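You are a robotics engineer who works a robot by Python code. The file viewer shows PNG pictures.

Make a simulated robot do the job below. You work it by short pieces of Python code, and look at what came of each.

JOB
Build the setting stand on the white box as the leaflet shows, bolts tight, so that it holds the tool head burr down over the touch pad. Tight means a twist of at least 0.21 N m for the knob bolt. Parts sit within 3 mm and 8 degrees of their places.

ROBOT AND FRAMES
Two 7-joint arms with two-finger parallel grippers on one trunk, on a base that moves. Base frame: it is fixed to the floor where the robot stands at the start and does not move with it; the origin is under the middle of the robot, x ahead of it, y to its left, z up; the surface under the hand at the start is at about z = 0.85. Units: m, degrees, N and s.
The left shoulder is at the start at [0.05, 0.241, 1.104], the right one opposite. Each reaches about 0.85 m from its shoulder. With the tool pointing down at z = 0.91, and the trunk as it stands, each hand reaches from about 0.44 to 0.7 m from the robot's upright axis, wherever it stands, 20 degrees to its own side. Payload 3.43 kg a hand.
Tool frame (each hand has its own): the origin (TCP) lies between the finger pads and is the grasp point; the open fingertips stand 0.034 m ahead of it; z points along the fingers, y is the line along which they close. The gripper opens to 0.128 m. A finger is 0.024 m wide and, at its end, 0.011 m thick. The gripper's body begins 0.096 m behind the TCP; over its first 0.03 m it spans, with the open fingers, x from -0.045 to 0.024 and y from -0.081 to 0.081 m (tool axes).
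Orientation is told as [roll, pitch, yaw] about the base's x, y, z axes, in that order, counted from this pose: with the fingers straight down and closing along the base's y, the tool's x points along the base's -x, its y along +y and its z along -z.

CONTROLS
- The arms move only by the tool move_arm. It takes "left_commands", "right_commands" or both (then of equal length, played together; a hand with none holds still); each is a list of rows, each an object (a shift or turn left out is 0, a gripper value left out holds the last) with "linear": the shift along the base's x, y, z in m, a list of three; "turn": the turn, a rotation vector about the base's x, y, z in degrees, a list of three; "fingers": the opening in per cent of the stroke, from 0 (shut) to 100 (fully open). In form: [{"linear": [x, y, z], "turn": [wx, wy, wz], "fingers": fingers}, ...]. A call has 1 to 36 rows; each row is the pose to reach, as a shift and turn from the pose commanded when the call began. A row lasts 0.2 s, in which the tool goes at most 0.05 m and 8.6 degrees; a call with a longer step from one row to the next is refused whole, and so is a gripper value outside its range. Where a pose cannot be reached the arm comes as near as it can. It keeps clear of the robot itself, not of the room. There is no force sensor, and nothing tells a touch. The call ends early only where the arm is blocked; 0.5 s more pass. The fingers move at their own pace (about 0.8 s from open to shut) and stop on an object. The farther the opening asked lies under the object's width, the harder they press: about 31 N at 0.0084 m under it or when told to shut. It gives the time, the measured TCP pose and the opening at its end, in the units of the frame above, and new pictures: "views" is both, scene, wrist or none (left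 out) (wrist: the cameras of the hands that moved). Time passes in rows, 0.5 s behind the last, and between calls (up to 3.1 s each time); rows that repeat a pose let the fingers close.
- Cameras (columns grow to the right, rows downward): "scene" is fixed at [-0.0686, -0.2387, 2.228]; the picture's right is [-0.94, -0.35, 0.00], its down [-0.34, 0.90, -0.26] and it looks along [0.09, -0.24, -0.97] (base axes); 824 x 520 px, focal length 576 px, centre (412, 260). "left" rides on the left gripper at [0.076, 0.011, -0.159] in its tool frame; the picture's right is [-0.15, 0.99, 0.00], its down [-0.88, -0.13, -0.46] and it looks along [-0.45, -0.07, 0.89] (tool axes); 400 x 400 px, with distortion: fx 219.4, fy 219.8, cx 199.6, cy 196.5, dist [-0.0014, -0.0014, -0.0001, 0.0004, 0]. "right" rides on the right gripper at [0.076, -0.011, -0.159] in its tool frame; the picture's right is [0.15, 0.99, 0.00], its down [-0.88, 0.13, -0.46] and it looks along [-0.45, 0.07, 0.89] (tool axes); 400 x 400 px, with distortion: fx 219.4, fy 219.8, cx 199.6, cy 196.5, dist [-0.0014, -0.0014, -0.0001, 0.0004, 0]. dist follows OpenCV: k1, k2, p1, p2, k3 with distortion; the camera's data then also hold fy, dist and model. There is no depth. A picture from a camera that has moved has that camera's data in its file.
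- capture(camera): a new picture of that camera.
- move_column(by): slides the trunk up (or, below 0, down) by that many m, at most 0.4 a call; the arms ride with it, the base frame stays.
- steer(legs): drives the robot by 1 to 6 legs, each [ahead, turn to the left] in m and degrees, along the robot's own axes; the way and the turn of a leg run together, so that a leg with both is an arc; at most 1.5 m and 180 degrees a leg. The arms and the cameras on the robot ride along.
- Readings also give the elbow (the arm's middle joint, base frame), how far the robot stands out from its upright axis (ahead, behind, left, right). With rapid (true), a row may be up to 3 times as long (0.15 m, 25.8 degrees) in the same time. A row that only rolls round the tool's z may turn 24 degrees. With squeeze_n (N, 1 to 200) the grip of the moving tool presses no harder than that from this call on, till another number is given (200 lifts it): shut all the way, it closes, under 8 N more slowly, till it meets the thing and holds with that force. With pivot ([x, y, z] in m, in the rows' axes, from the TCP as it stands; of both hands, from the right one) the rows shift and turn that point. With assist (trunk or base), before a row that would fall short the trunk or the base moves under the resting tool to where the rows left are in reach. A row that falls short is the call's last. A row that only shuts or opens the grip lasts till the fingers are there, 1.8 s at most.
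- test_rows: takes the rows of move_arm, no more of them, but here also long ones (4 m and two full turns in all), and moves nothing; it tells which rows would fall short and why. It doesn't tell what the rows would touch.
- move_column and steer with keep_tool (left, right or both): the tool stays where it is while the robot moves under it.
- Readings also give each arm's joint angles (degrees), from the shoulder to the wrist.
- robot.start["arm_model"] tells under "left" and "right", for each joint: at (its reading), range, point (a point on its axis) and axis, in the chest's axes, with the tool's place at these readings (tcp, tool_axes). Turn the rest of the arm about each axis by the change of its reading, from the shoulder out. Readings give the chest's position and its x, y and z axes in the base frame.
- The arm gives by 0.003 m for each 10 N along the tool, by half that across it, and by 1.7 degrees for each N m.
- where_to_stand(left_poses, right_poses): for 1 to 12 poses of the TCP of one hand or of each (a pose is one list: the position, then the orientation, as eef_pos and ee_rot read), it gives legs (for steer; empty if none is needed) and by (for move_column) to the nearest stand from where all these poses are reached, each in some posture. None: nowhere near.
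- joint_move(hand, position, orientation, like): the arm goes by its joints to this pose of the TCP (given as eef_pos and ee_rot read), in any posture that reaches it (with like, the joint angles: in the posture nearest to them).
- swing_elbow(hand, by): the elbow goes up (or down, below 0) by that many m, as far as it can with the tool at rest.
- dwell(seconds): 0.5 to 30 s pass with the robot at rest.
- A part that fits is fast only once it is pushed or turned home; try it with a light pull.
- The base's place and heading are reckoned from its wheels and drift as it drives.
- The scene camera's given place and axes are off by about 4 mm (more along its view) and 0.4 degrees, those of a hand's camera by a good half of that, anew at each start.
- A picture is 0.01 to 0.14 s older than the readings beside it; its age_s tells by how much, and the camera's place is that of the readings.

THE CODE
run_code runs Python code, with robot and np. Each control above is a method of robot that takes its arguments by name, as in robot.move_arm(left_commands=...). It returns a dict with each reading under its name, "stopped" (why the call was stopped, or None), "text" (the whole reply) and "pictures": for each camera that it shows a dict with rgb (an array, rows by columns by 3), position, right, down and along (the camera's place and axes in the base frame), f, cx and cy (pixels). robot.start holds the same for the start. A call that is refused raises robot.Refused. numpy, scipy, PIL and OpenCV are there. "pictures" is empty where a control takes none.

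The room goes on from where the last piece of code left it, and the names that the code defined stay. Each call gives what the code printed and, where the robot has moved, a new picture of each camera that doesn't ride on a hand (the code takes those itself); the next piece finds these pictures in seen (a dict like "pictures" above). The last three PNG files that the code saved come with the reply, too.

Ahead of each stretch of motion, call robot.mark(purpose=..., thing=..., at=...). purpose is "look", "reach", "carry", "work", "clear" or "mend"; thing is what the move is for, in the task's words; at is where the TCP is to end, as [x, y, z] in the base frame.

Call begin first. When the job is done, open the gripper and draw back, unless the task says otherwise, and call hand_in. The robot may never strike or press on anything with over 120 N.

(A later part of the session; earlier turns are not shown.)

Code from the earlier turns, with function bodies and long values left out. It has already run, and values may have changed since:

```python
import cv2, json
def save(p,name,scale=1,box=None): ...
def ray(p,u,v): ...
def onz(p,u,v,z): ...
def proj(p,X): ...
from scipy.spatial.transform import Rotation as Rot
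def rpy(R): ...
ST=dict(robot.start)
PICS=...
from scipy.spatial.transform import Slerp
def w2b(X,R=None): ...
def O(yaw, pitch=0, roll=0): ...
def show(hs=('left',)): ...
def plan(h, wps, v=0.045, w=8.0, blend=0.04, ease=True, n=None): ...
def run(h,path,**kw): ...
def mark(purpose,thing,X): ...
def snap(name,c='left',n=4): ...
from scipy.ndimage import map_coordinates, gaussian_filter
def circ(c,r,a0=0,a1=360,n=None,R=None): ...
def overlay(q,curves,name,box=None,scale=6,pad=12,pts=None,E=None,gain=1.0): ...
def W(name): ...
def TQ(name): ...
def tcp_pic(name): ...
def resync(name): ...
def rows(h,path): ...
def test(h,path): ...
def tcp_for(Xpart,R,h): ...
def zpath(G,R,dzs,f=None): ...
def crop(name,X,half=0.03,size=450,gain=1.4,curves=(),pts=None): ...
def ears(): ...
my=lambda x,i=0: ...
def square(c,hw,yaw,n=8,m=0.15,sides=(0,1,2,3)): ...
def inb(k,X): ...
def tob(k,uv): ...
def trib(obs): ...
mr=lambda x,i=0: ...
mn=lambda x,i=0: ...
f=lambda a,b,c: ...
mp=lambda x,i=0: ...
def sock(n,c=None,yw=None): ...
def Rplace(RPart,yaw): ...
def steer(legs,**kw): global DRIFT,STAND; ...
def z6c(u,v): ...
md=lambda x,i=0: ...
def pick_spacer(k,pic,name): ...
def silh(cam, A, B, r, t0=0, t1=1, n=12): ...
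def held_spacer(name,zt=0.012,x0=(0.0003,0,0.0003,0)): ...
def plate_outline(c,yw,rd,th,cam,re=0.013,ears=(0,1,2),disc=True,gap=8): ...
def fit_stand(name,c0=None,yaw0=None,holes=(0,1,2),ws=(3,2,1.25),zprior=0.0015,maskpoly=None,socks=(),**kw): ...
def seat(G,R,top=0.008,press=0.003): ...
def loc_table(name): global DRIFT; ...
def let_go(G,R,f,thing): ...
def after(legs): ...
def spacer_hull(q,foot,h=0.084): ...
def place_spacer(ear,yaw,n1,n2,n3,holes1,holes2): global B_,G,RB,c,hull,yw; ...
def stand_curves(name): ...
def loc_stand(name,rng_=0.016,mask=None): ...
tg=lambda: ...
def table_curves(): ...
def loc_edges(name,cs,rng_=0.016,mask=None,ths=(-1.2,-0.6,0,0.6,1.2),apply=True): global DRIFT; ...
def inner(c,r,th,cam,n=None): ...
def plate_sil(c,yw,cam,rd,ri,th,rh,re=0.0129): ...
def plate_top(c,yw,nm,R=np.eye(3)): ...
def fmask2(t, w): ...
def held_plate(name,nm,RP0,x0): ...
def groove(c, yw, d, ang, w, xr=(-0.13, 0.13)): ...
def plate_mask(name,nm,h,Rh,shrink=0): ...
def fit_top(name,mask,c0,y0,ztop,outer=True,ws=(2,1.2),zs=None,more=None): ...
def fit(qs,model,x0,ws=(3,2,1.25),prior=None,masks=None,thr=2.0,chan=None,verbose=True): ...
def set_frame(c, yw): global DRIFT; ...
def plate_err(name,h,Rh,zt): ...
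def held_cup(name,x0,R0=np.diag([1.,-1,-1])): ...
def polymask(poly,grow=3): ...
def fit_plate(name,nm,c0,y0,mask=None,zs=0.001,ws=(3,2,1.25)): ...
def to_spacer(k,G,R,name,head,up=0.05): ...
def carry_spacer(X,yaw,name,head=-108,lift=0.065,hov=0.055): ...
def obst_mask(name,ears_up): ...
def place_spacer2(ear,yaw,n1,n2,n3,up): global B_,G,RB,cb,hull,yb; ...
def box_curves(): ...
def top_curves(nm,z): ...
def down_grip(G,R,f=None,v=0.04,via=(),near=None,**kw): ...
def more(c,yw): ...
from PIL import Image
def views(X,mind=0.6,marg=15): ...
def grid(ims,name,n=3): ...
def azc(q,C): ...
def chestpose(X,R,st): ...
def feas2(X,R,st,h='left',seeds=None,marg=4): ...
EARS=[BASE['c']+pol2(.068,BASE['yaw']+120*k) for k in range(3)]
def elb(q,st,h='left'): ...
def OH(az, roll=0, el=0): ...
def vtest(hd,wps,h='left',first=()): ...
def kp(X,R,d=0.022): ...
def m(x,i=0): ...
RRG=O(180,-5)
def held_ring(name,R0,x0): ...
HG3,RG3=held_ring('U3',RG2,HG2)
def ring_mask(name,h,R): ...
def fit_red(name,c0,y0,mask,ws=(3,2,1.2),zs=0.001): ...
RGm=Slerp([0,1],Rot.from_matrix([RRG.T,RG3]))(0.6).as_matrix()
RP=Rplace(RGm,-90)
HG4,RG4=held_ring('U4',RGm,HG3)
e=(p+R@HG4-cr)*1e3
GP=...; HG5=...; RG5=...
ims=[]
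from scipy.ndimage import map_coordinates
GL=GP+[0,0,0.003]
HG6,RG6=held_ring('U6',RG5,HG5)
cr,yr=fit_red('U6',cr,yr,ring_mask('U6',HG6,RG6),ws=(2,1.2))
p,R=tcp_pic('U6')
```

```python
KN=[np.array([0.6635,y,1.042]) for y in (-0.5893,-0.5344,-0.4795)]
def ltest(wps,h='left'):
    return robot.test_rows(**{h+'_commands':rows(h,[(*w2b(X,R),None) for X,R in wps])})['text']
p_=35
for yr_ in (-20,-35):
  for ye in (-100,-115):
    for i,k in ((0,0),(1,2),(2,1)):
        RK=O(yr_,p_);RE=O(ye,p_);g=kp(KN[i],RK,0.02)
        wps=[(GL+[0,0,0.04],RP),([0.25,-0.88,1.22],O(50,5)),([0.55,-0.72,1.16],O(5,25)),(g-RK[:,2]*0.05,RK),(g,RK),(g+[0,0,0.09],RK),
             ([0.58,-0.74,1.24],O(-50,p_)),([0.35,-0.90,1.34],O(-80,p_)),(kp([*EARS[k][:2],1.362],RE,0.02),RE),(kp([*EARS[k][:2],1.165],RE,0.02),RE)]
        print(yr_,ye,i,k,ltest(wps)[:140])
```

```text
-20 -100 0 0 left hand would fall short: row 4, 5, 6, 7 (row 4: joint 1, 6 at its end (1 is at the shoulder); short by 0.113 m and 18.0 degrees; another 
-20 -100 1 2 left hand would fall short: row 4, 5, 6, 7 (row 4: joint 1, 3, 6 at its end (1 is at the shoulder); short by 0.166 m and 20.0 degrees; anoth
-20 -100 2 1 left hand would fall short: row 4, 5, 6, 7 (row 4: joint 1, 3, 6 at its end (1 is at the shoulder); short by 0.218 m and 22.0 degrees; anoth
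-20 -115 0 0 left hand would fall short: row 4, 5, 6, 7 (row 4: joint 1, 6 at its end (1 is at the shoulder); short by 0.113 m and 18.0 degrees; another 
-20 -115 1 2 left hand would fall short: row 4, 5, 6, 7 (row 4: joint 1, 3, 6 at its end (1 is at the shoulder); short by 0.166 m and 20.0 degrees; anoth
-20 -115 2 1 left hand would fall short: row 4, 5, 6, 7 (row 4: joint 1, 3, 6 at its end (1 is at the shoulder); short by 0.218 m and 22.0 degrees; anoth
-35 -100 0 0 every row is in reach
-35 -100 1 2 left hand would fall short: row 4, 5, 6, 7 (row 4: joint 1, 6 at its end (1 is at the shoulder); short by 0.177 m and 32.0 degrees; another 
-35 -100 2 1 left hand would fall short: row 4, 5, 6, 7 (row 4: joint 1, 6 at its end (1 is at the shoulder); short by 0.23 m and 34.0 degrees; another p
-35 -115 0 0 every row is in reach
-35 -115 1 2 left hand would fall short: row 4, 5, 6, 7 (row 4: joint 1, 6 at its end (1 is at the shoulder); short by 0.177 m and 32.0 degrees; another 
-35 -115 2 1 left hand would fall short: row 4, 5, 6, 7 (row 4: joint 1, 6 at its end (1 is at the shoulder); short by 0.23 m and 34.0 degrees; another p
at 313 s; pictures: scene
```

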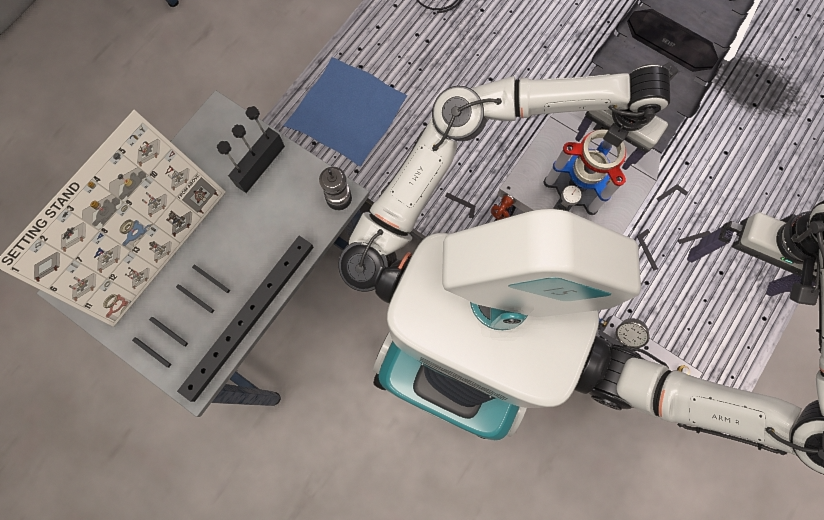

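```python
def route(i,k,yk,p_,ye=-110,via=None):
    RK=O(yk,p_);RE=O(ye,p_);g=kp(KN[i],RK,0.02)
    return [(GL+[0,0,0.04],RP),([0.3,-0.9,1.2],O(50,5)),([0.68,-0.70,1.10],O(yk,p_*0.7)),(g+[0,0,0.04],RK),(g,RK),(g+[0,0,0.085],RK),
             ([0.68,-0.72,1.15],O(yk-15,p_)),([0.40,-0.92,1.30],O(-70,p_)),(kp([*EARS[k][:2],1.362],RE,0.02),RE),(kp([*EARS[k][:2],1.165],RE,0.02),RE)]
for p_ in (20,27,35):
    for yk in (-45,-20,0,20,40,60):
        out=[]
        for i,k in ((0,0),(1,2),(2,1)):
            t=ltest(route(i,k,yk,p_));out.append('ok' if t.startswith('every') else t[28:t.find('(1 is') if '(1 is' in t else 80][:60])
        print(p_,yk,out)
```

```text
20 -45 ['row 7, 9, 10 (row 7: joint 7 at its end ', 'row 7, 9 (row 7: joint 7 at its end ', 'row 7 (row 7: joint 7 at its end ']
20 -20 ["row 9, 10 (row 9: the arm would meet the robot's bod", "row 9 (row 9: the arm would meet the robot's body; s", 'ok']
20 0 ["row 9, 10 (row 9: the arm would meet the robot's bod", "row 9 (row 9: the arm would meet the robot's body; s", 'ok']
20 20 ['row 9, 10 (row 9: joint 2 at its end ', 'row 9, 10 (row 9: joint 2 at its end ', 'row 9, 10 (row 9: joint 2 at its end ']
20 40 ['row 4, 5, 6, 9, 10 (row 4: joint 6 at its end ', 'row 4, 5, 6, 7, 9 (row 4: joint 3, 6 at its end ', 'row 4, 5, 6, 7 (row 4: joint 3, 6 at its end ']
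20 60 ['row 4, 5, 6, 9, 10 (row 4: joint 3, 6 at its end ', 'row 4, 5, 6, 7, 9 (row 4: joint 3, 6 at its end ', 'row 4, 5, 6, 7 (row 4: joint 3, 6 at its end ']
27 -45 ["row 9 (row 9: the arm would meet the robot's body; s", 'ok', 'ok']
27 -20 ["row 9 (row 9: the arm would meet the robot's body; s", 'ok', 'ok']
27 0 ["row 9 (row 9: the arm would meet the robot's body; s", 'ok', 'ok']
27 20 ['row 9, 10 (row 9: joint 2 at its end ', 'row 9, 10 (row 9: joint 2 at its end ', 'row 9, 10 (row 9: joint 2 at its end ']
27 40 ['row 4, 5, 6, 9 (row 4: joint 6 at its end ', 'row 4, 5, 6, 7 (row 4: joint 3, 6 at its end ', 'row 4, 5, 6, 7 (row 4: joint 3, 6 at its end ']
27 60 ['row 4, 6, 9 (row 4: joint 3, 6 at its end ', 'row 4, 5, 6, 7 (row 4: joint 3, 6 at its end ', 'row 4, 5, 6, 7 (row 4: joint 3, 6 at its end ']
35 -45 ['ok', 'ok', 'ok']
35 -20 ['ok', 'ok', 'ok']
35 0 ['ok', 'ok', 'ok']
35 20 ['row 9, 10 (row 9: joint 2 at its end ', 'row 9, 10 (row 9: joint 2 at its end ', 'row 9, 10 (row 9: joint 2 at its end ']
35 40 ['row 4, 5, 6 (row 4: joint 3, 6 at its end ', 'row 4, 5, 6, 7 (row 4: joint 3, 6 at its end ', 'row 4, 5, 6, 7 (row 4: joint 3, 6 at its end ']
35 60 ['row 4, 6 (row 4: joint 3, 6 at its end ', 'row 4, 5, 6, 7 (row 4: joint 3, 6 at its end ', 'row 4, 5, 6, 7 (row 4: joint 3, 6 at its end ']
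at 313 s; pictures: scene
```

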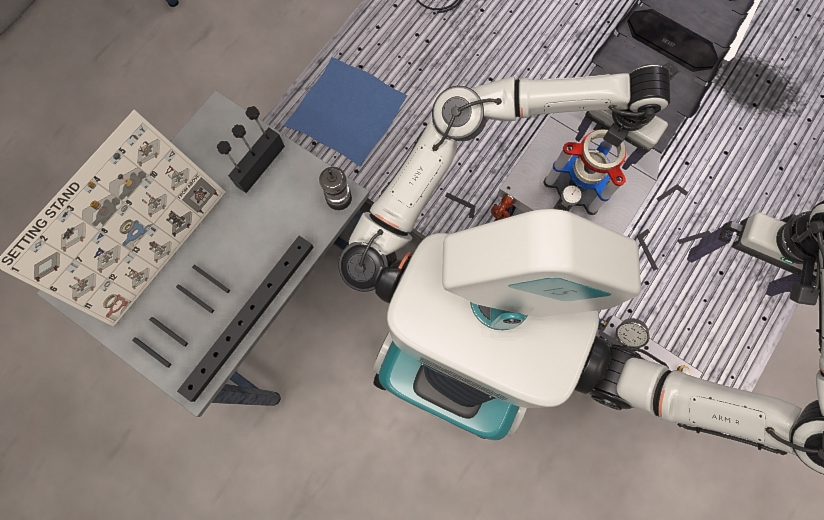

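```python
PB=36;RK=O(-20,PB);DK=0.02
def to_knob(i,start,f=34):
    g=kp(KN[i],RK,DK);mark('reach','knob bolt',g)
    path=plan('left',start+[([0.68,-0.70,1.105],O(-20,27),f),(g+[0,0,0.04],RK,f)],blend=0.08,w=8.4)
    print(len(path));return test('left',path) and run('left',path)
print(to_knob(0,[(GL+[0,0,0.04],RP,76),([0.3,-0.9,1.2],O(45,8),34)]))
snap('V1');show();save(W('V1'),'a.png',2.5)
```

```text
23
every row is in reach
True
stopped None t 317.6 robot [-0.1104, -0.4053, -91.4] chest z 1.2044
left w [ 0.6518 -0.5845  1.0976] rpy [ -0.3 -35.8 -19.8] open 0.0441 q [132.4, 116.1, -99.7, 119.1, -125.0, 104.0, -129.1] elbow [ 0.478 -0.291  1.122] cmd-meas mm [ 0.6 -0.8  0.6]
at 318 s; pictures: scene, a.png
```

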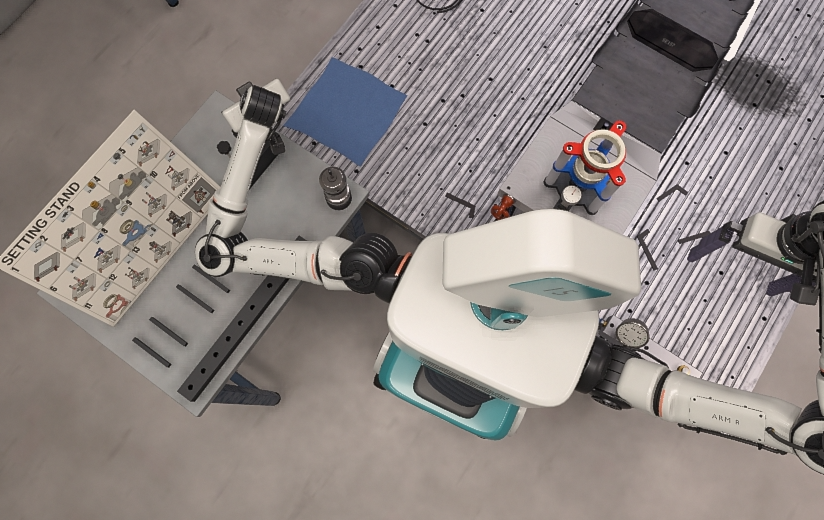

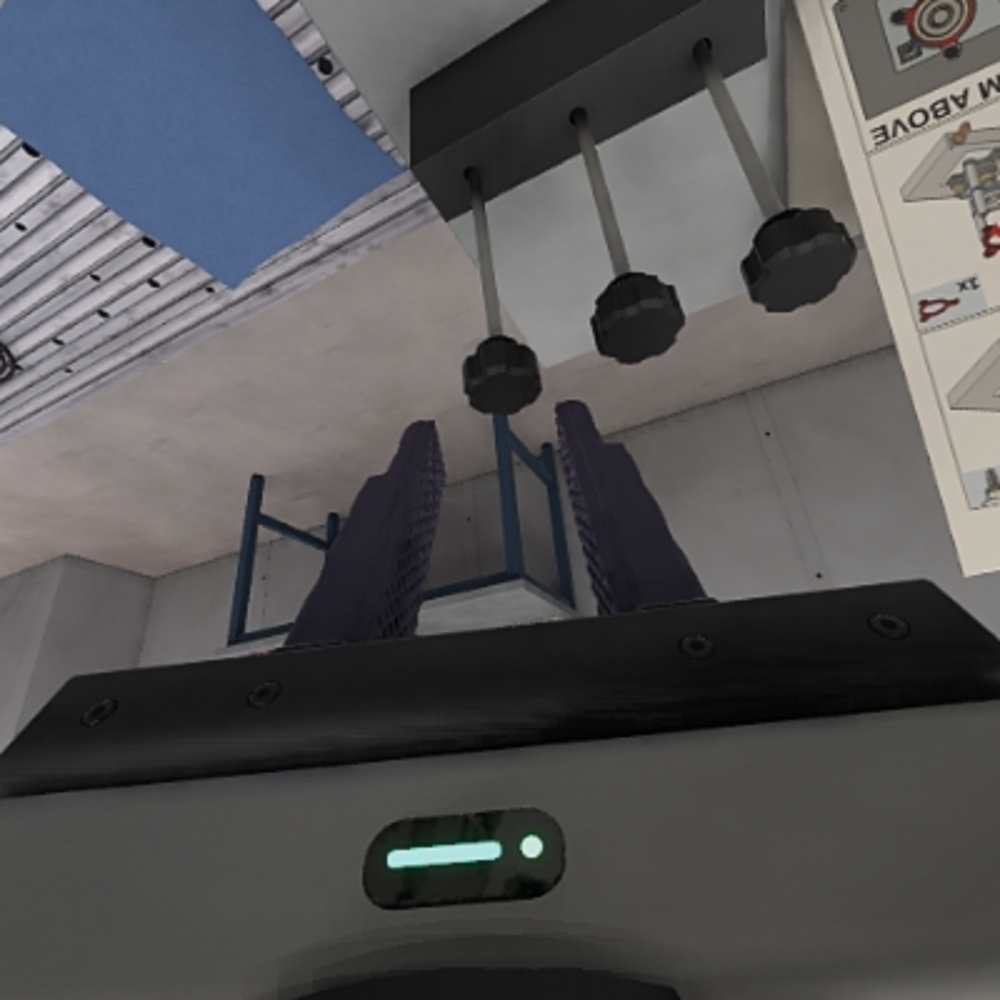

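```python
snap('V1',n=8)
grid([crop('V1',KN[i],0.028,600,gain=2.4,pts=[KN[i],KN[i]+[0,0,.008]]) for i in range(3)]+[crop('V1',np.array([*KN[i][:2],.9195]),0.028,600,gain=2.2,pts=[[*KN[i][:2],.9195]]) for i in range(3)],'a.png')
snap('S4','scene',n=6)
grid([crop(k,KN[i],0.028,500,gain=2.2,pts=[KN[i],KN[i]+[0,0,.008]]) for k in ('Y1','S') for i in range(3)],'b.png')
```

```text
at 318 s; pictures: a.png, b.png
```

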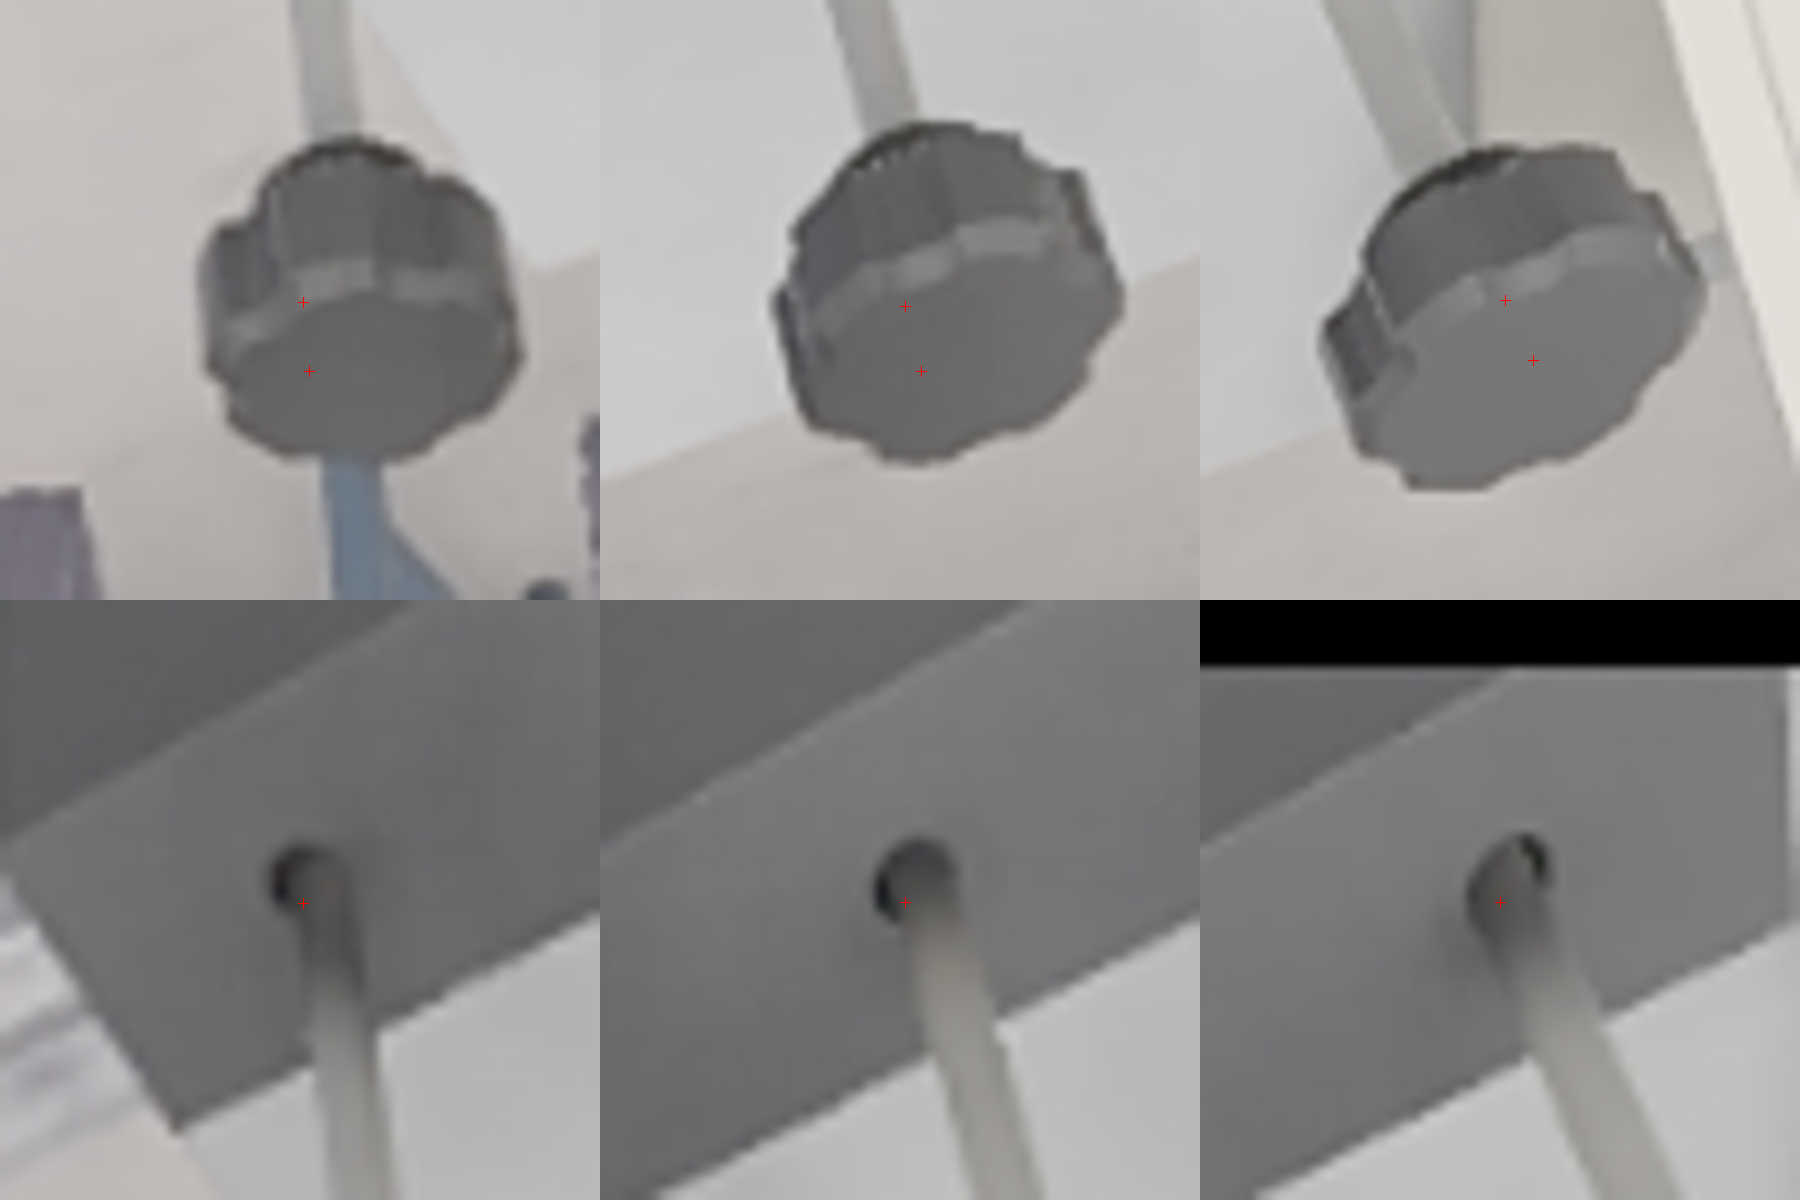

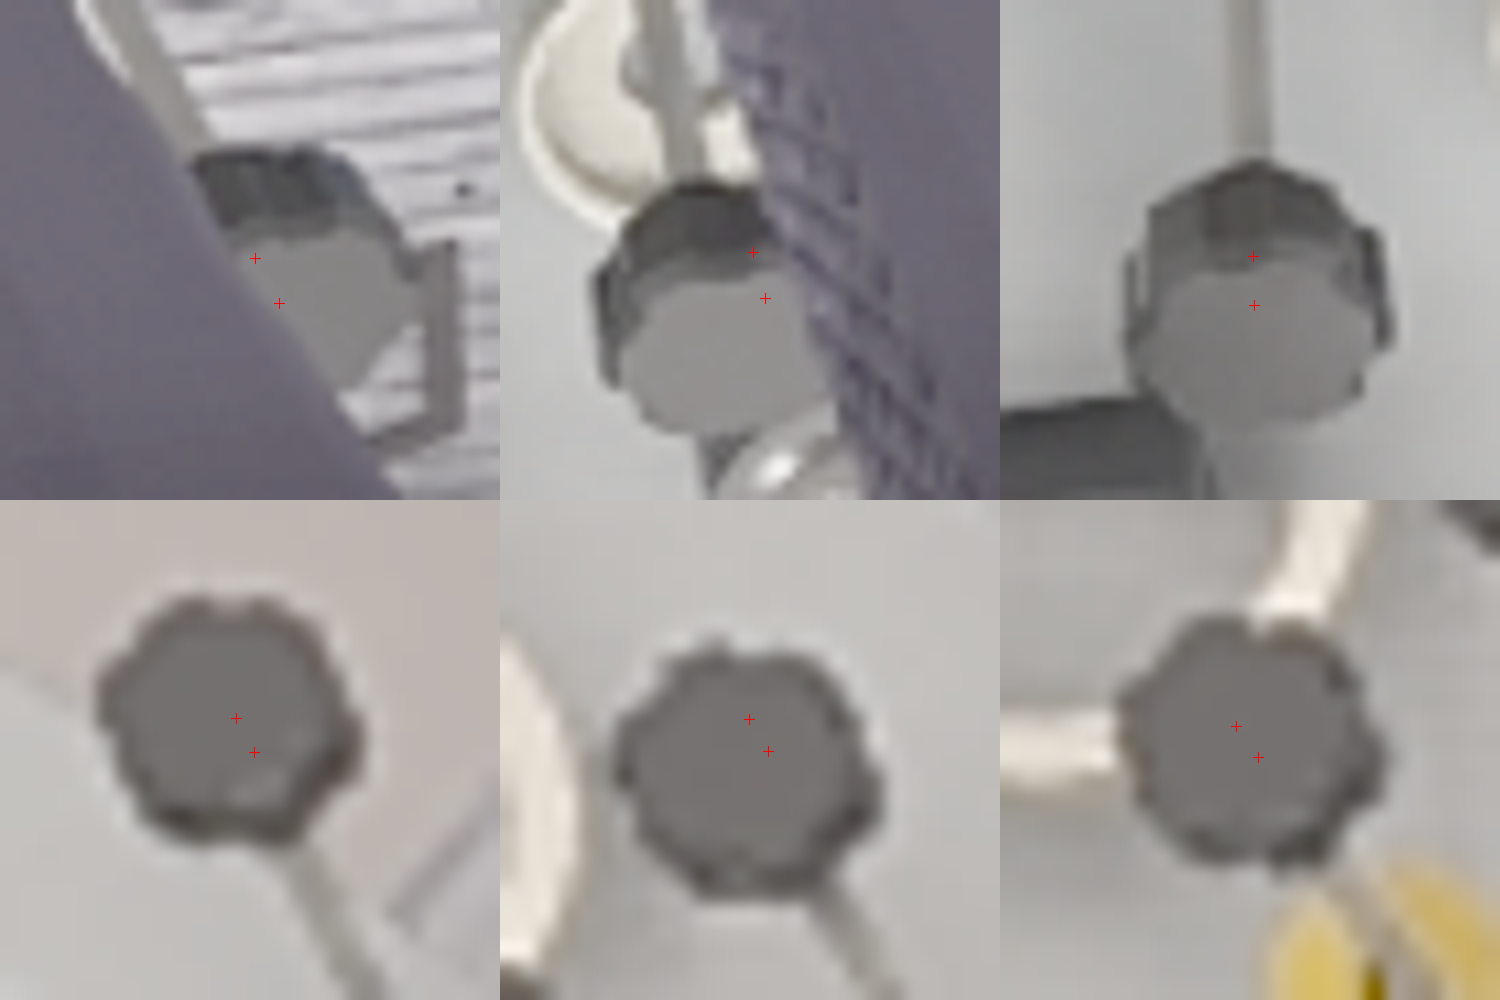

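```python
KS=dict(Ro=0.015,Ri=0.013,H=0.013,rh=0.009,Hh=0.010,c=0.0015,w=0.0)
def frameZ(ax):
    ax=np.array(ax,float);ax/=np.linalg.norm(ax);v=np.cross([0,0,1.],ax);s=np.linalg.norm(v)
    return np.eye(3) if s<1e-9 else Rot.from_rotvec(v/s*np.arctan2(s,ax[2])).as_matrix()
def knob_alpha(q,C,Rk,phi,S,box,ss=8):
    th=np.radians(np.arange(0,360,3.));r=S['Ri']+(S['Ro']-S['Ri'])*np.clip(0.5+S['w']+0.9*np.cos(6*(th-phi)),0,1)
    def ring(r,z): return (proj(q,C+np.stack([r*np.cos(th),r*np.sin(th),z+0*th],1)@Rk.T)-box[:2])*ss-0.5
    im=np.zeros(((box[3]-box[1])*ss,(box[2]-box[0])*ss),np.uint8)
    def solid(a,b):
        a=np.int32(np.round(a*16));b=np.int32(np.round(b*16));cv2.fillPoly(im,[a],255,shift=4);cv2.fillPoly(im,[b],255,shift=4)
        for i in range(len(a)): cv2.fillConvexPoly(im,np.array([a[i-1],a[i],b[i],b[i-1]]),255,shift=4)
    solid(ring(r-S['c'],0),ring(r,-S['c']));solid(ring(r,-S['c']),ring(r,-S['H']));solid(ring(S['rh']+0*th,-S['H']),ring(S['rh']+0*th,-S['H']-S['Hh']))
    return im.reshape(im.shape[0]//ss,ss,-1,ss).mean((1,3))/255
def knob_obs(q,C,half=0.027):
    u,v=proj(q,C-[0,0,.008])[0];h=int(half*q['f']/((C-q['position'])@q['along']))+2;box=np.array([int(u)-h,int(v)-h,int(u)+h,int(v)+h])
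    g=q['rgb'].astype(float).mean(2)[box[1]:box[3],box[0]:box[2]]
    return box,g
def alpha_obs(g,thr=52):
    m=(g<thr).astype(np.uint8);n,l=cv2.connectedComponents(m);m=(l==l[g.shape[0]//2,g.shape[1]//2]).astype(np.uint8)
    from scipy.ndimage import distance_transform_edt as dt
    out=dt(1-m)>2.1;inn=dt(m)>1.5
    bg=g[tuple(dt(~out,return_indices=True)[1])];fg=g[tuple(dt(~inn,return_indices=True)[1])]
    a=np.clip((bg-g)/np.maximum(bg-fg,20),0,1);a[out]=0;a[inn]=1;return a
q=W('V1')
HO=[]
for i,(du,dv) in enumerate([(305,880),(916,880),(1508,880)]):
    X=np.array([*KN[i][:2],.9195]);u,v=proj(q,X)[0];h=int(np.ceil(0.028*q['f']/((X-q['position'])@q['along'])))
    HO.append(onz(q,int(u)-h+(du-600*i)/600*2*h,int(v)-h+(dv-600)/600*2*h,.9195))
print(np.round(HO,4))
OB=[knob_obs(q,KN[i]+[0,0.003,.008]) for i in range(3)];AL=[alpha_obs(o[1]) for o in OB]
keys=['Ri','H','rh','Hh','w','c']
def unpack(x):
    S=dict(KS);S.update({k:x[12+j]*(100 if k=='w' else 1) for j,k in enumerate(keys)});return S
def res(x):
    S=unpack(x);r=[]
    for i in range(3):
        C=x[4*i:4*i+3];r.append(gaussian_filter(knob_alpha(q,C,frameZ(C-HO[i]),x[4*i+3]*100,S,OB[i][0])-AL[i],0.6).ravel())
    return np.concatenate(r+[(x[12:]-xs0)*200])
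def gn(res,x,it=8,h=1.5e-4):
    x=np.array(x,float);r=res(x)
    for _ in range(it):
        J=np.stack([(res(x+h*e)-res(x-h*e))/(2*h) for e in np.eye(len(x))],1);d=-np.linalg.lstsq(J,r,rcond=1e-5)[0]
        for s in (1,.5,.2):
            r2=res(x+s*d)
            if r2@r2<r@r: x=x+s*d;r=r2;break
        else: break
    return x,r@r
xs0=np.array([.013,.013,.009,.010,0,.0015]);xk=[]
for i in range(3):
    best=None
    for ph in (0,20,40):
        f=lambda x:gaussian_filter(knob_alpha(q,x[:3],frameZ(x[:3]-HO[i]),x[3]*100,KS,OB[i][0])-AL[i],0.8).ravel()
        s=gn(f,[*(KN[i]+[0,0.003,.008]),np.radians(ph)/100],6)
        if best is None or s[1]<best[1]: best=s
    xk+=list(best[0]);print(best)
xk,cst=gn(res,np.r_[xk,xs0],8);print(xk[:12].reshape(3,4)*[1,1,1,100*57.3],unpack(xk),cst)
S=unpack(xk);grid([Image.fromarray(np.uint8(255*np.dstack([AL[i]]+[knob_alpha(q,xk[4*i:4*i+3],frameZ(xk[4*i:4*i+3]-HO[i]),xk[4*i+3]*100,S,OB[i][0])]*2))).resize((500,500),Image.BICUBIC) for i in range(3)],'a.png')
```

```text
[[ 0.6616 -0.5881  0.9195]
 [ 0.6621 -0.5329  0.9195]
 [ 0.6619 -0.4786  0.9195]]
(array([ 0.6668, -0.5848,  1.052 ,  0.0069]), np.float64(95.07448593075607))
(array([ 0.6633, -0.531 ,  1.0516,  0.005 ]), np.float64(11.070486264074))
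(array([ 0.6587, -0.4708,  1.048 , -0.0016]), np.float64(3863.5103537525497))
[[  0.6686  -0.5855   1.0503  39.9285]
 [  0.6661  -0.5313   1.0491  30.7041]
 [  0.6481  -0.4683   1.052  -20.9866]] {'Ro': 0.015, 'Ri': np.float64(0.01323667920200467), 'H': np.float64(0.013053915923706041), 'rh': np.float64(0.011193924692349207), 'Hh': np.float64(0.007051491631439175), 'c': np.float64(0.0009795891095730211), 'w': np.float64(0.1551349073519903)} 3364.087574364766
at 318 s; pictures: a.png
```

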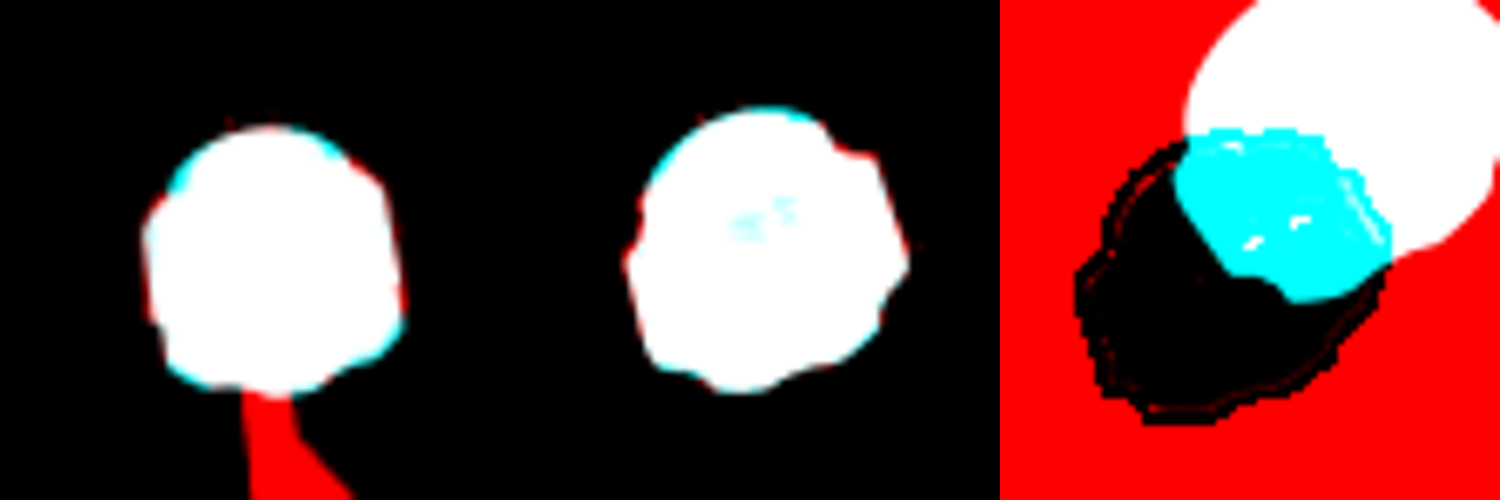

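```python
from scipy.ndimage import binary_fill_holes,distance_transform_edt as dt
def knob_obs(q,C,half=0.027):
    u,v=proj(q,C-[0,0,.008])[0];h=int(half*q['f']/((C-q['position'])@q['along']))+2;box=np.array([int(u)-h,int(v)-h,int(u)+h,int(v)+h])
    im=q['rgb'].astype(float)[box[1]:box[3],box[0]:box[2]]
    return box,im.mean(2),im
def alpha_obs(o,thr=56):
    g,im=o[1],o[2];m=((g<thr)&(im[...,2]-im[...,0]<12)).astype(np.uint8);m=binary_fill_holes(m).astype(np.uint8);m=cv2.morphologyEx(m,cv2.MORPH_OPEN,np.ones((3,3),np.uint8))
    n,l,s,c=cv2.connectedComponentsWithStats(m);m=(l==1+np.argmax(s[1:,4])).astype(np.uint8)
    out=dt(1-m)>2.1;inn=dt(m)>1.5
    bg=g[tuple(dt(~out,return_indices=True)[1])];fg=g[tuple(dt(~inn,return_indices=True)[1])]
    a=np.clip((bg-g)/np.maximum(bg-fg,20),0,1);a[out]=0;a[inn]=1;return a
OB=[knob_obs(q,KN[i]+[0,0.003,.008]) for i in range(3)];AL=[alpha_obs(o) for o in OB]
qS=W('S');print('scene holes');crop('S',np.array([.6635,-.5344,.9195]),0.08,900,gain=2,pts=HO).save('b.png')
OS=[knob_obs(qS,KN[i]+[0,0.003,.008],0.022) for i in range(3)];AS=[alpha_obs(o,115) for o in OS]
keys=['Ro','Ri','H','rh','Hh','w','c'];xs0=np.array([.015,.013,.013,.010,.008,0.001,.001])
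def unpack(x):
    S=dict(KS);S.update({k:x[10+j]*(100 if k=='w' else 1) for j,k in enumerate(keys)});return S
def kc(x,i): return np.array([x[3*i],x[3*i+1],x[9]])
def res(x):
    S=unpack(x);r=[]
    for i in range(3):
        C=kc(x,i);r.append(gaussian_filter(knob_alpha(q,C,frameZ(C-HO[i]),x[3*i+2]*100,S,OB[i][0])-AL[i],0.6).ravel())
        r.append(gaussian_filter(knob_alpha(qS,C+[x[17],x[18],0],frameZ(C-HO[i]),x[3*i+2]*100,S,OS[i][0])-AS[i],0.6).ravel())
    return np.concatenate(r+[(x[10:17]-xs0)*200,x[17:19]*1500])
xk=[]
for i in range(3):
    best=None
    for ph in (0,20,40):
        f=lambda x:gaussian_filter(knob_alpha(q,np.array([x[0],x[1],1.051]),frameZ(np.array([x[0],x[1],1.051])-HO[i]),x[2]*100,KS,OB[i][0])-AL[i],0.8).ravel()
        s=gn(f,[*(KN[i][:2]+[0,0.003]),np.radians(ph)/100],6)
        if best is None or s[1]<best[1]: best=s
    xk+=list(best[0]);print(best)
xk,cst=gn(res,np.r_[xk,1.051,xs0,0,0],10);print(xk[:9].reshape(3,3)*[1,1,100*57.3],xk[9],unpack(xk),xk[17:],cst)
S=unpack(xk);grid([Image.fromarray(np.uint8(255*np.dstack([A[i]]+[knob_alpha(qq,kc(xk,i)+d,frameZ(kc(xk,i)-HO[i]),xk[3*i+2]*100,S,Ob[i][0])]*2))).resize((400,400),Image.BICUBIC) for qq,A,Ob,d in ((q,AL,OB,0),(qS,AS,OS,np.r_[xk[17:],0])) for i in range(3)],'a.png')
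```

```text
scene holes
(array([ 0.6678, -0.5851,  0.0074]), np.float64(9.599608802656043))
(array([ 0.664 , -0.5311,  0.005 ]), np.float64(10.875650676022271))
(array([ 0.6661, -0.4798,  0.0048]), np.float64(19.48482666252002))
[[ 0.6707 -0.5865 43.17  ]
 [ 0.667  -0.5312 29.5474]
 [ 0.6691 -0.4793 29.009 ]] 1.0491901626518083 {'Ro': np.float64(0.015442111979876928), 'Ri': np.float64(0.013792989621459), 'H': np.float64(0.014456266539035595), 'rh': np.float64(0.00884726189284225), 'Hh': np.float64(0.008553363182667457), 'c': np.float64(0.002698152344849482), 'w': np.float64(0.317687257603085)} [-0.0009 -0.0004] 271.5058817734599
at 318 s; pictures: b.png, a.png
```

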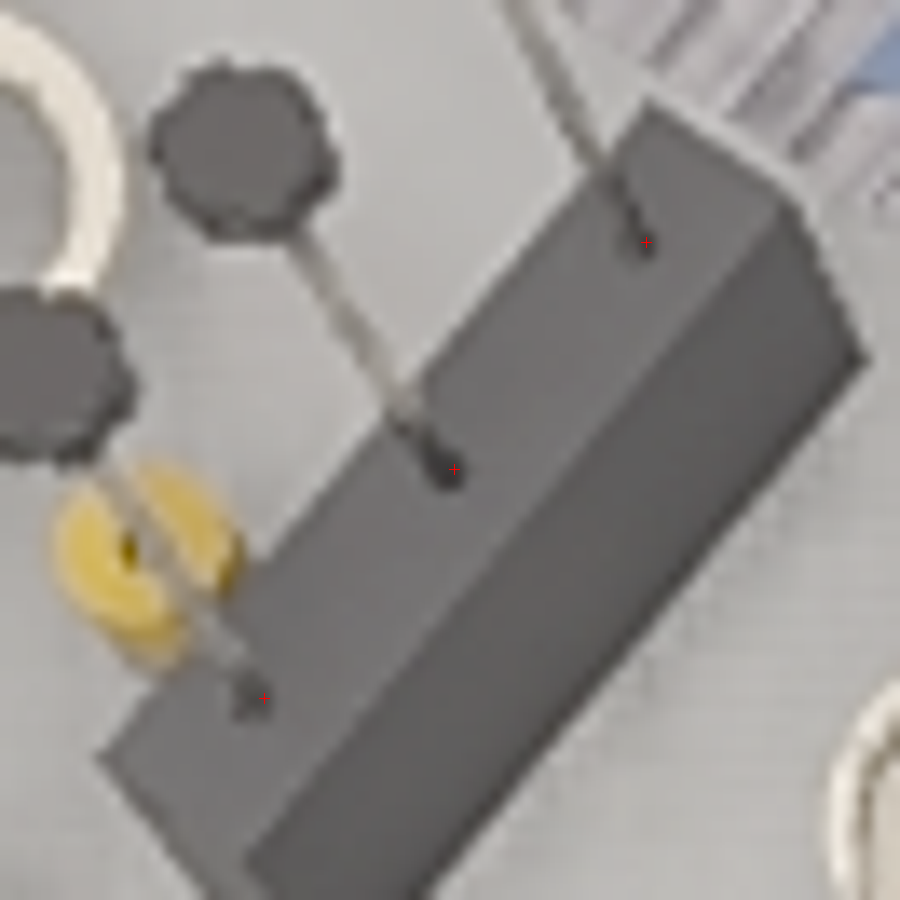

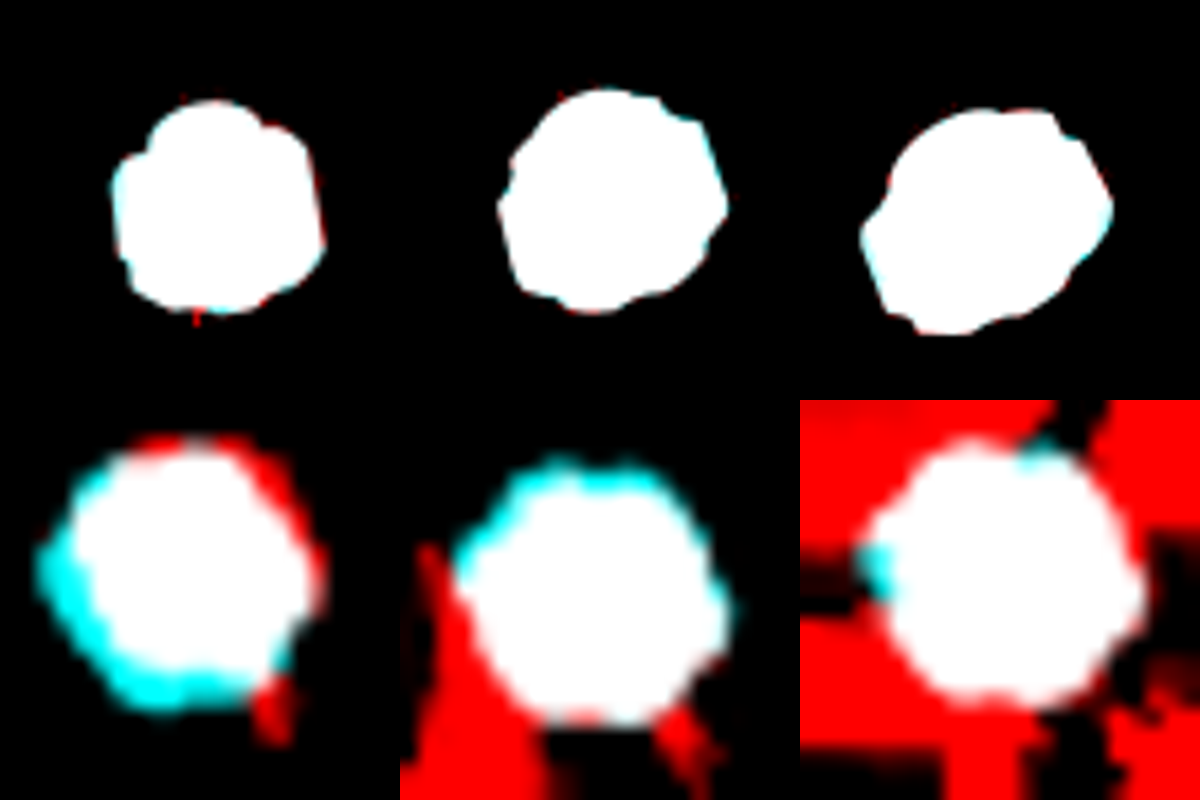

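```python
def res2(x):
    S=dict(Ro=0.015,Ri=x[10],H=x[11],rh=x[12],Hh=x[13],w=x[14]*100,c=x[15]);res2.S=S
    return np.concatenate([gaussian_filter(knob_alpha(q,kc(x,i),frameZ(kc(x,i)-HO[i]),x[3*i+2]*100,S,OB[i][0])-AL[i],0.6).ravel() for i in range(3)])
x2=np.r_[xk[:10],.0134,.014,.0086,.0083,.003,.0026];x2[[0,3,6]]-=0.004;x2[9]+=0.003
x2,cst=gn(res2,x2,10);res2(x2);KS=res2.S;print(x2[:9].reshape(3,3)*[1,1,5730],x2[9],KS,cst)
KT=[kc(x2,i) for i in range(3)];print([((KT[i]-HO[i])*1e3).round(1) for i in range(3)])
def grip_knob(i,pic,C):
    resync(pic);v=RK[:,1];X=C-[0,0,0.007];X=X+v*((HO[i]-X)@v)*0.8
    g=kp(X,RK,0.018);mark('reach','knob bolt',g)
    path=zpath(g,RK,[0.02,0.006,0.0])+zpath(g,RK,[0.0],0)
    return g,test('left',path) and run('left',path,squeeze_n=7.5)
if abs(x2[9]-1.052)<0.003:
    g,ok=grip_knob(0,'V1',KT[0]);snap('V2');show()
    if ok and 0.024<ST['left_width']<0.032:
        mark('carry','knob bolt',g+[0,0,0.09]);path=zpath(g,RK,[0.012,0.04,0.07,0.088]);print(test('left',path) and run('left',path,squeeze_n=20));snap('V3',n=8);snap('S5','scene',n=6);show();save(W('V3'),'a.png',2.5)
```

```text
[[ 0.6663 -0.5845 43.5392]
 [ 0.6628 -0.531  29.3977]
 [ 0.6647 -0.4804 29.3282]] 1.0522490387108516 {'Ro': 0.015, 'Ri': np.float64(0.0133933751226556), 'H': np.float64(0.013660041846771467), 'rh': np.float64(0.008732123599525386), 'Hh': np.float64(0.008543417556558016), 'w': np.float64(0.3315404180169467), 'c': np.float64(0.0024056630328423943)} 4.68542006517409
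[array([  4.7,   3.5, 132.7]), array([  0.7,   1.9, 132.7]), array([  2.8,  -1.7, 132.7])]
every row is in reach
stopped None t 319.9 robot [-0.1104, -0.4053, -91.4] chest z 1.2045
left w [ 0.6559 -0.5854  1.0616] rpy [  0.2 -36.1 -20.4] open 0.0292 q [129.1, 119.1, -103.6, 120.0, -127.5, 97.3, -127.9] elbow [ 0.47  -0.277  1.116] cmd-meas mm [-0.9  0.7 -1.8]
every row is in reach
True
stopped None t 321.1 robot [-0.1104, -0.4053, -91.4] chest z 1.2082
left w [ 0.6559 -0.5851  1.1492] rpy [  0.4 -36.  -20.6] open 0.0288 q [122.4, 110.2, -85.9, 115.1, -119.3, 106.8, -129.6] elbow [ 0.493 -0.3    1.161] cmd-meas mm [-0.9  0.5 -1.4]
at 321 s; pictures: scene, a.png
```

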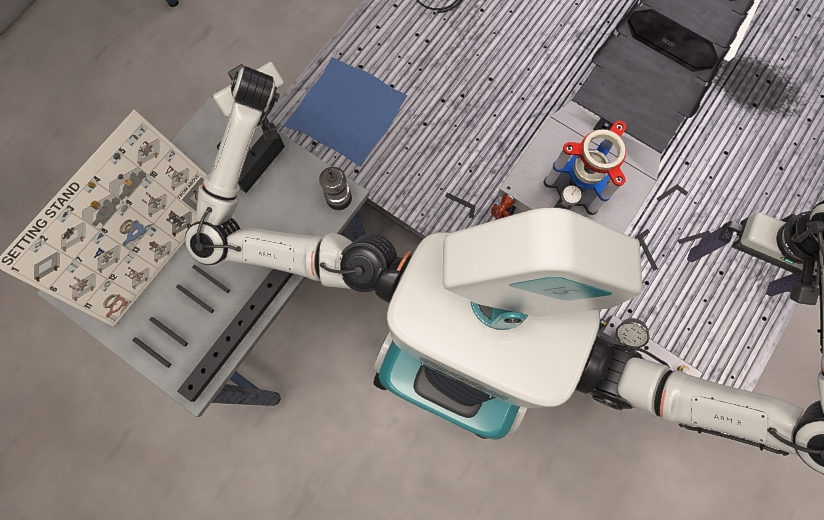

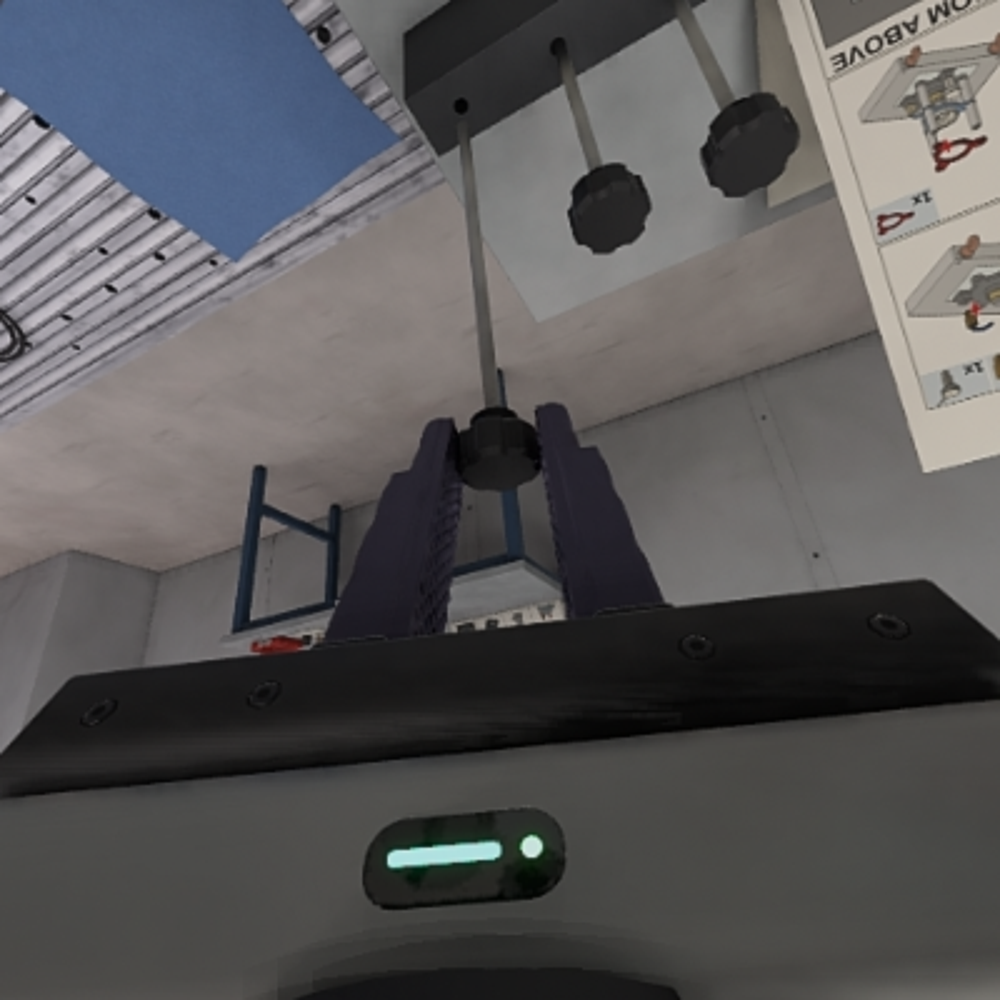

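```python
grid([overlay(W('V2'),[],None,box=(170,45,210,85),scale=15,gain=2.2),overlay(W('V3'),[],None,box=(165,28,205,68),scale=15,gain=2.2),overlay(W('V3'),[],None,box=(172,152,226,206),scale=11,gain=2.4)],'a.png')
# other knobs from V3, for the height
q3=W('V3')
for i in (1,2):
    o=knob_obs(q3,KT[i]);a=alpha_obs(o,62)
    f=lambda x:np.r_[gaussian_filter(knob_alpha(q3,x[:3],frameZ(x[:3]-HO[i]),x[3]*100,KS,o[0])-a,0.6).ravel(),gaussian_filter(knob_alpha(q,x[:3],frameZ(x[:3]-HO[i]),x[3]*100,KS,OB[i][0])-AL[i],0.6).ravel()]
    print(i,gn(f,[*KT[i],x2[3*i+2]]))
for k in ('V2','V3'): print(k,tcp_pic(k)[0],rpy(tcp_pic(k)[1]))
```

```text
1 (array([ 0.6645, -0.5311,  1.051 ,  0.0051]), np.float64(4.581285888015616))
2 (array([ 0.6663, -0.48  ,  1.0512,  0.0051]), np.float64(10.896597326040833))
V2 [ 0.6574 -0.586   1.0598] [  0.3187 -36.072  -20.5229]
V3 [ 0.6557 -0.585   1.148 ] [  0.3336 -35.9161 -20.4334]
at 321 s; pictures: a.png
```

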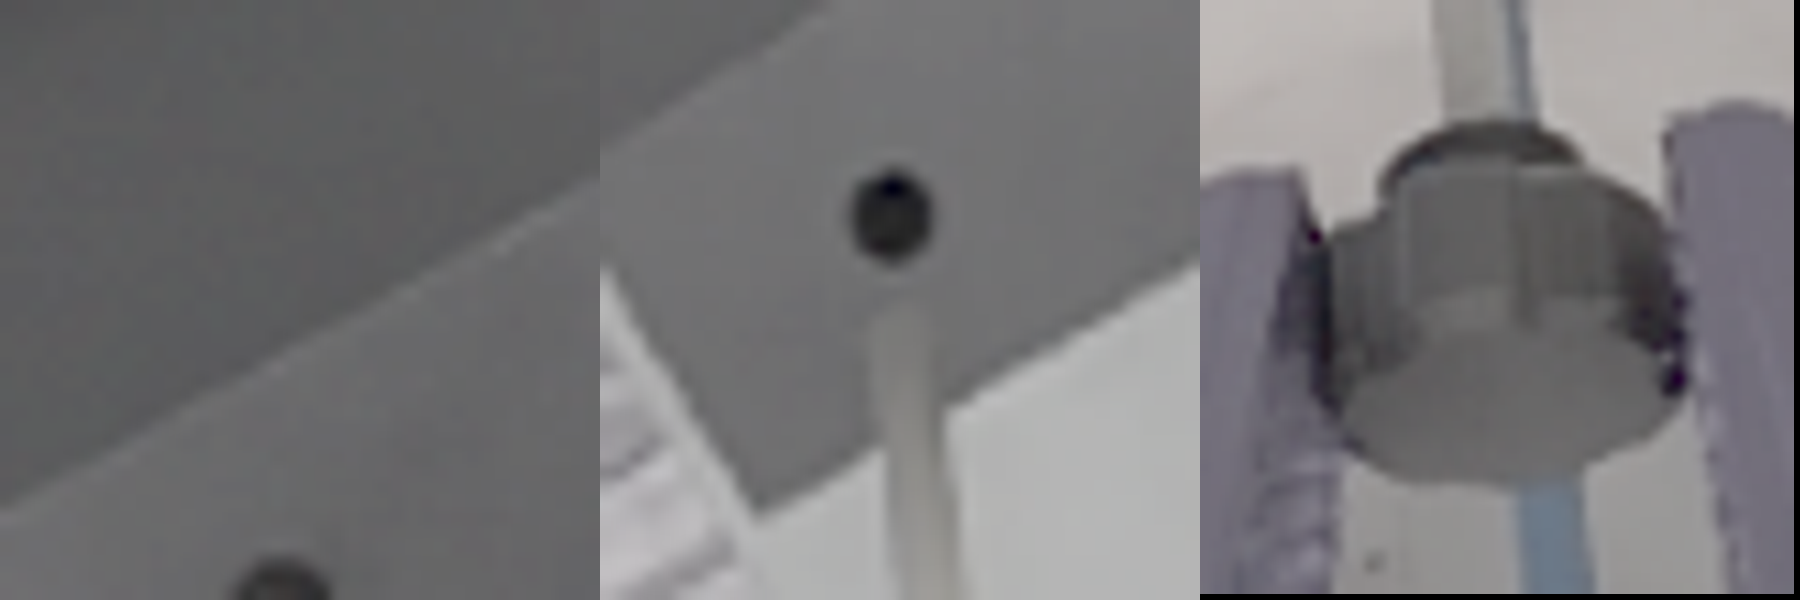

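```python
LB=0.202;RS=0.0025;ZK=1.0515
def knob_in_tool(name,pic0,C0,ph0):
    # knob top in the tool frame; its height at the grip (pic0) fixes the depth
    t=TQ(name);p0,R0=tcp_pic(pic0);Rk=R0.T;h0=R0.T@(C0-p0)
    u,v=proj(t,h0+Rk@[0,0,-.008])[0];box=np.array([int(u)-14,int(v)-26,int(u)+14,int(v)+24]);im=t['rgb'].astype(float)[box[1]:box[3],box[0]:box[2]];g=im.mean(2)
    bg=np.percentile(g,75,axis=1,keepdims=True)*0+np.percentile(g[:5],70);a=np.clip((0.8*bg-g)/(0.8*bg-0.45*bg),0,1);use=(abs(im[...,2]-im[...,0])<14)&~fmask2(t,PICS[name]['width'])[box[1]:box[3],box[0]:box[2]]
    def f(x):
        h=x[:3];return np.r_[((gaussian_filter(knob_alpha(t,h,Rk,x[3]*100,KS,box),0.4)-a)*use).ravel(),((p0+R0@h)[2]-ZK)*3000,h[1]*2000]
    x,c=min([gn(f,[*h0,ph0+d]) for d in (0,.0035,-.0035)],key=lambda s:s[1]);print('knob in tool',x[:3]*1e3,c);return x[:3]
def bolt_curves(cam,K,Tp,end=True):
    ax=(K-Tp)/np.linalg.norm(K-Tp);Rk=frameZ(ax);d=Rk.T@(cam-Tp);a=np.degrees(np.arctan2(d[1],d[0]))
    return silh(cam,Tp,K,RS,0.015,0.8,50)+([circ(Tp,RS,a-40,a+40,n=6,R=Rk)] if end else [])
def held_tip(name,K,T0,L=None,ws=(3,2,1.2)):
    t=TQ(name);L=L or LB
    tip=lambda x:K+(np.array(x)-K)/np.linalg.norm(np.array(x)-K)*L
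    m=lambda x,i=0:bolt_curves(t['position'],K,tip(x))
    x=fit(t,m,T0,ws=ws,prior=[.02]*3,thr=2);held_tip.curves=m(x);return tip(x)
def tip_guess(name,K,u,v):
    o,d=ray(TQ(name),u,v);b=(o-K)@d;s=-b+np.sqrt(b*b-((o-K)@(o-K)-LB*LB));return o+s*d
HK=knob_in_tool('V3','V2',KT[0]-[0,0,.001],x2[2])
HT=held_tip('V3',HK,tip_guess('V3',HK,185.1,49.3))
p,R=tcp_pic('V3');print('tip w',p+R@HT,'knob w',p+R@HK,'hole',HO[0])
p,R=tcp_pic('V2');K_,T_=p+R@HK,p+R@HT;print('at grip: tip',T_,'axis at rack top',T_+(K_-T_)*(.9195-T_[2])/(K_[2]-T_[2]),'hole',onz(W('V2'),170+283/15,45+605/15,.9195))
overlay(TQ('V3'),held_tip.curves,'a.png',box=(165,35,215,115),scale=12,gain=1.8,E=fit.E[0])
```

```text
knob in tool [-3.9948  0.0514 12.778 ] 73.82748077494573
fit [ 0.1193 -0.0013  0.1727] n 106 med px 0.35
tip w [ 0.66   -0.5869  0.9381] knob w [ 0.6658 -0.5886  1.14  ] hole [ 0.6616 -0.5881  0.9195]
at grip: tip [ 0.6622 -0.5881  0.8499] axis at rack top [ 0.664  -0.5886  0.9195] hole [ 0.6638 -0.5885  0.9195]
at 321 s; pictures: a.png
```

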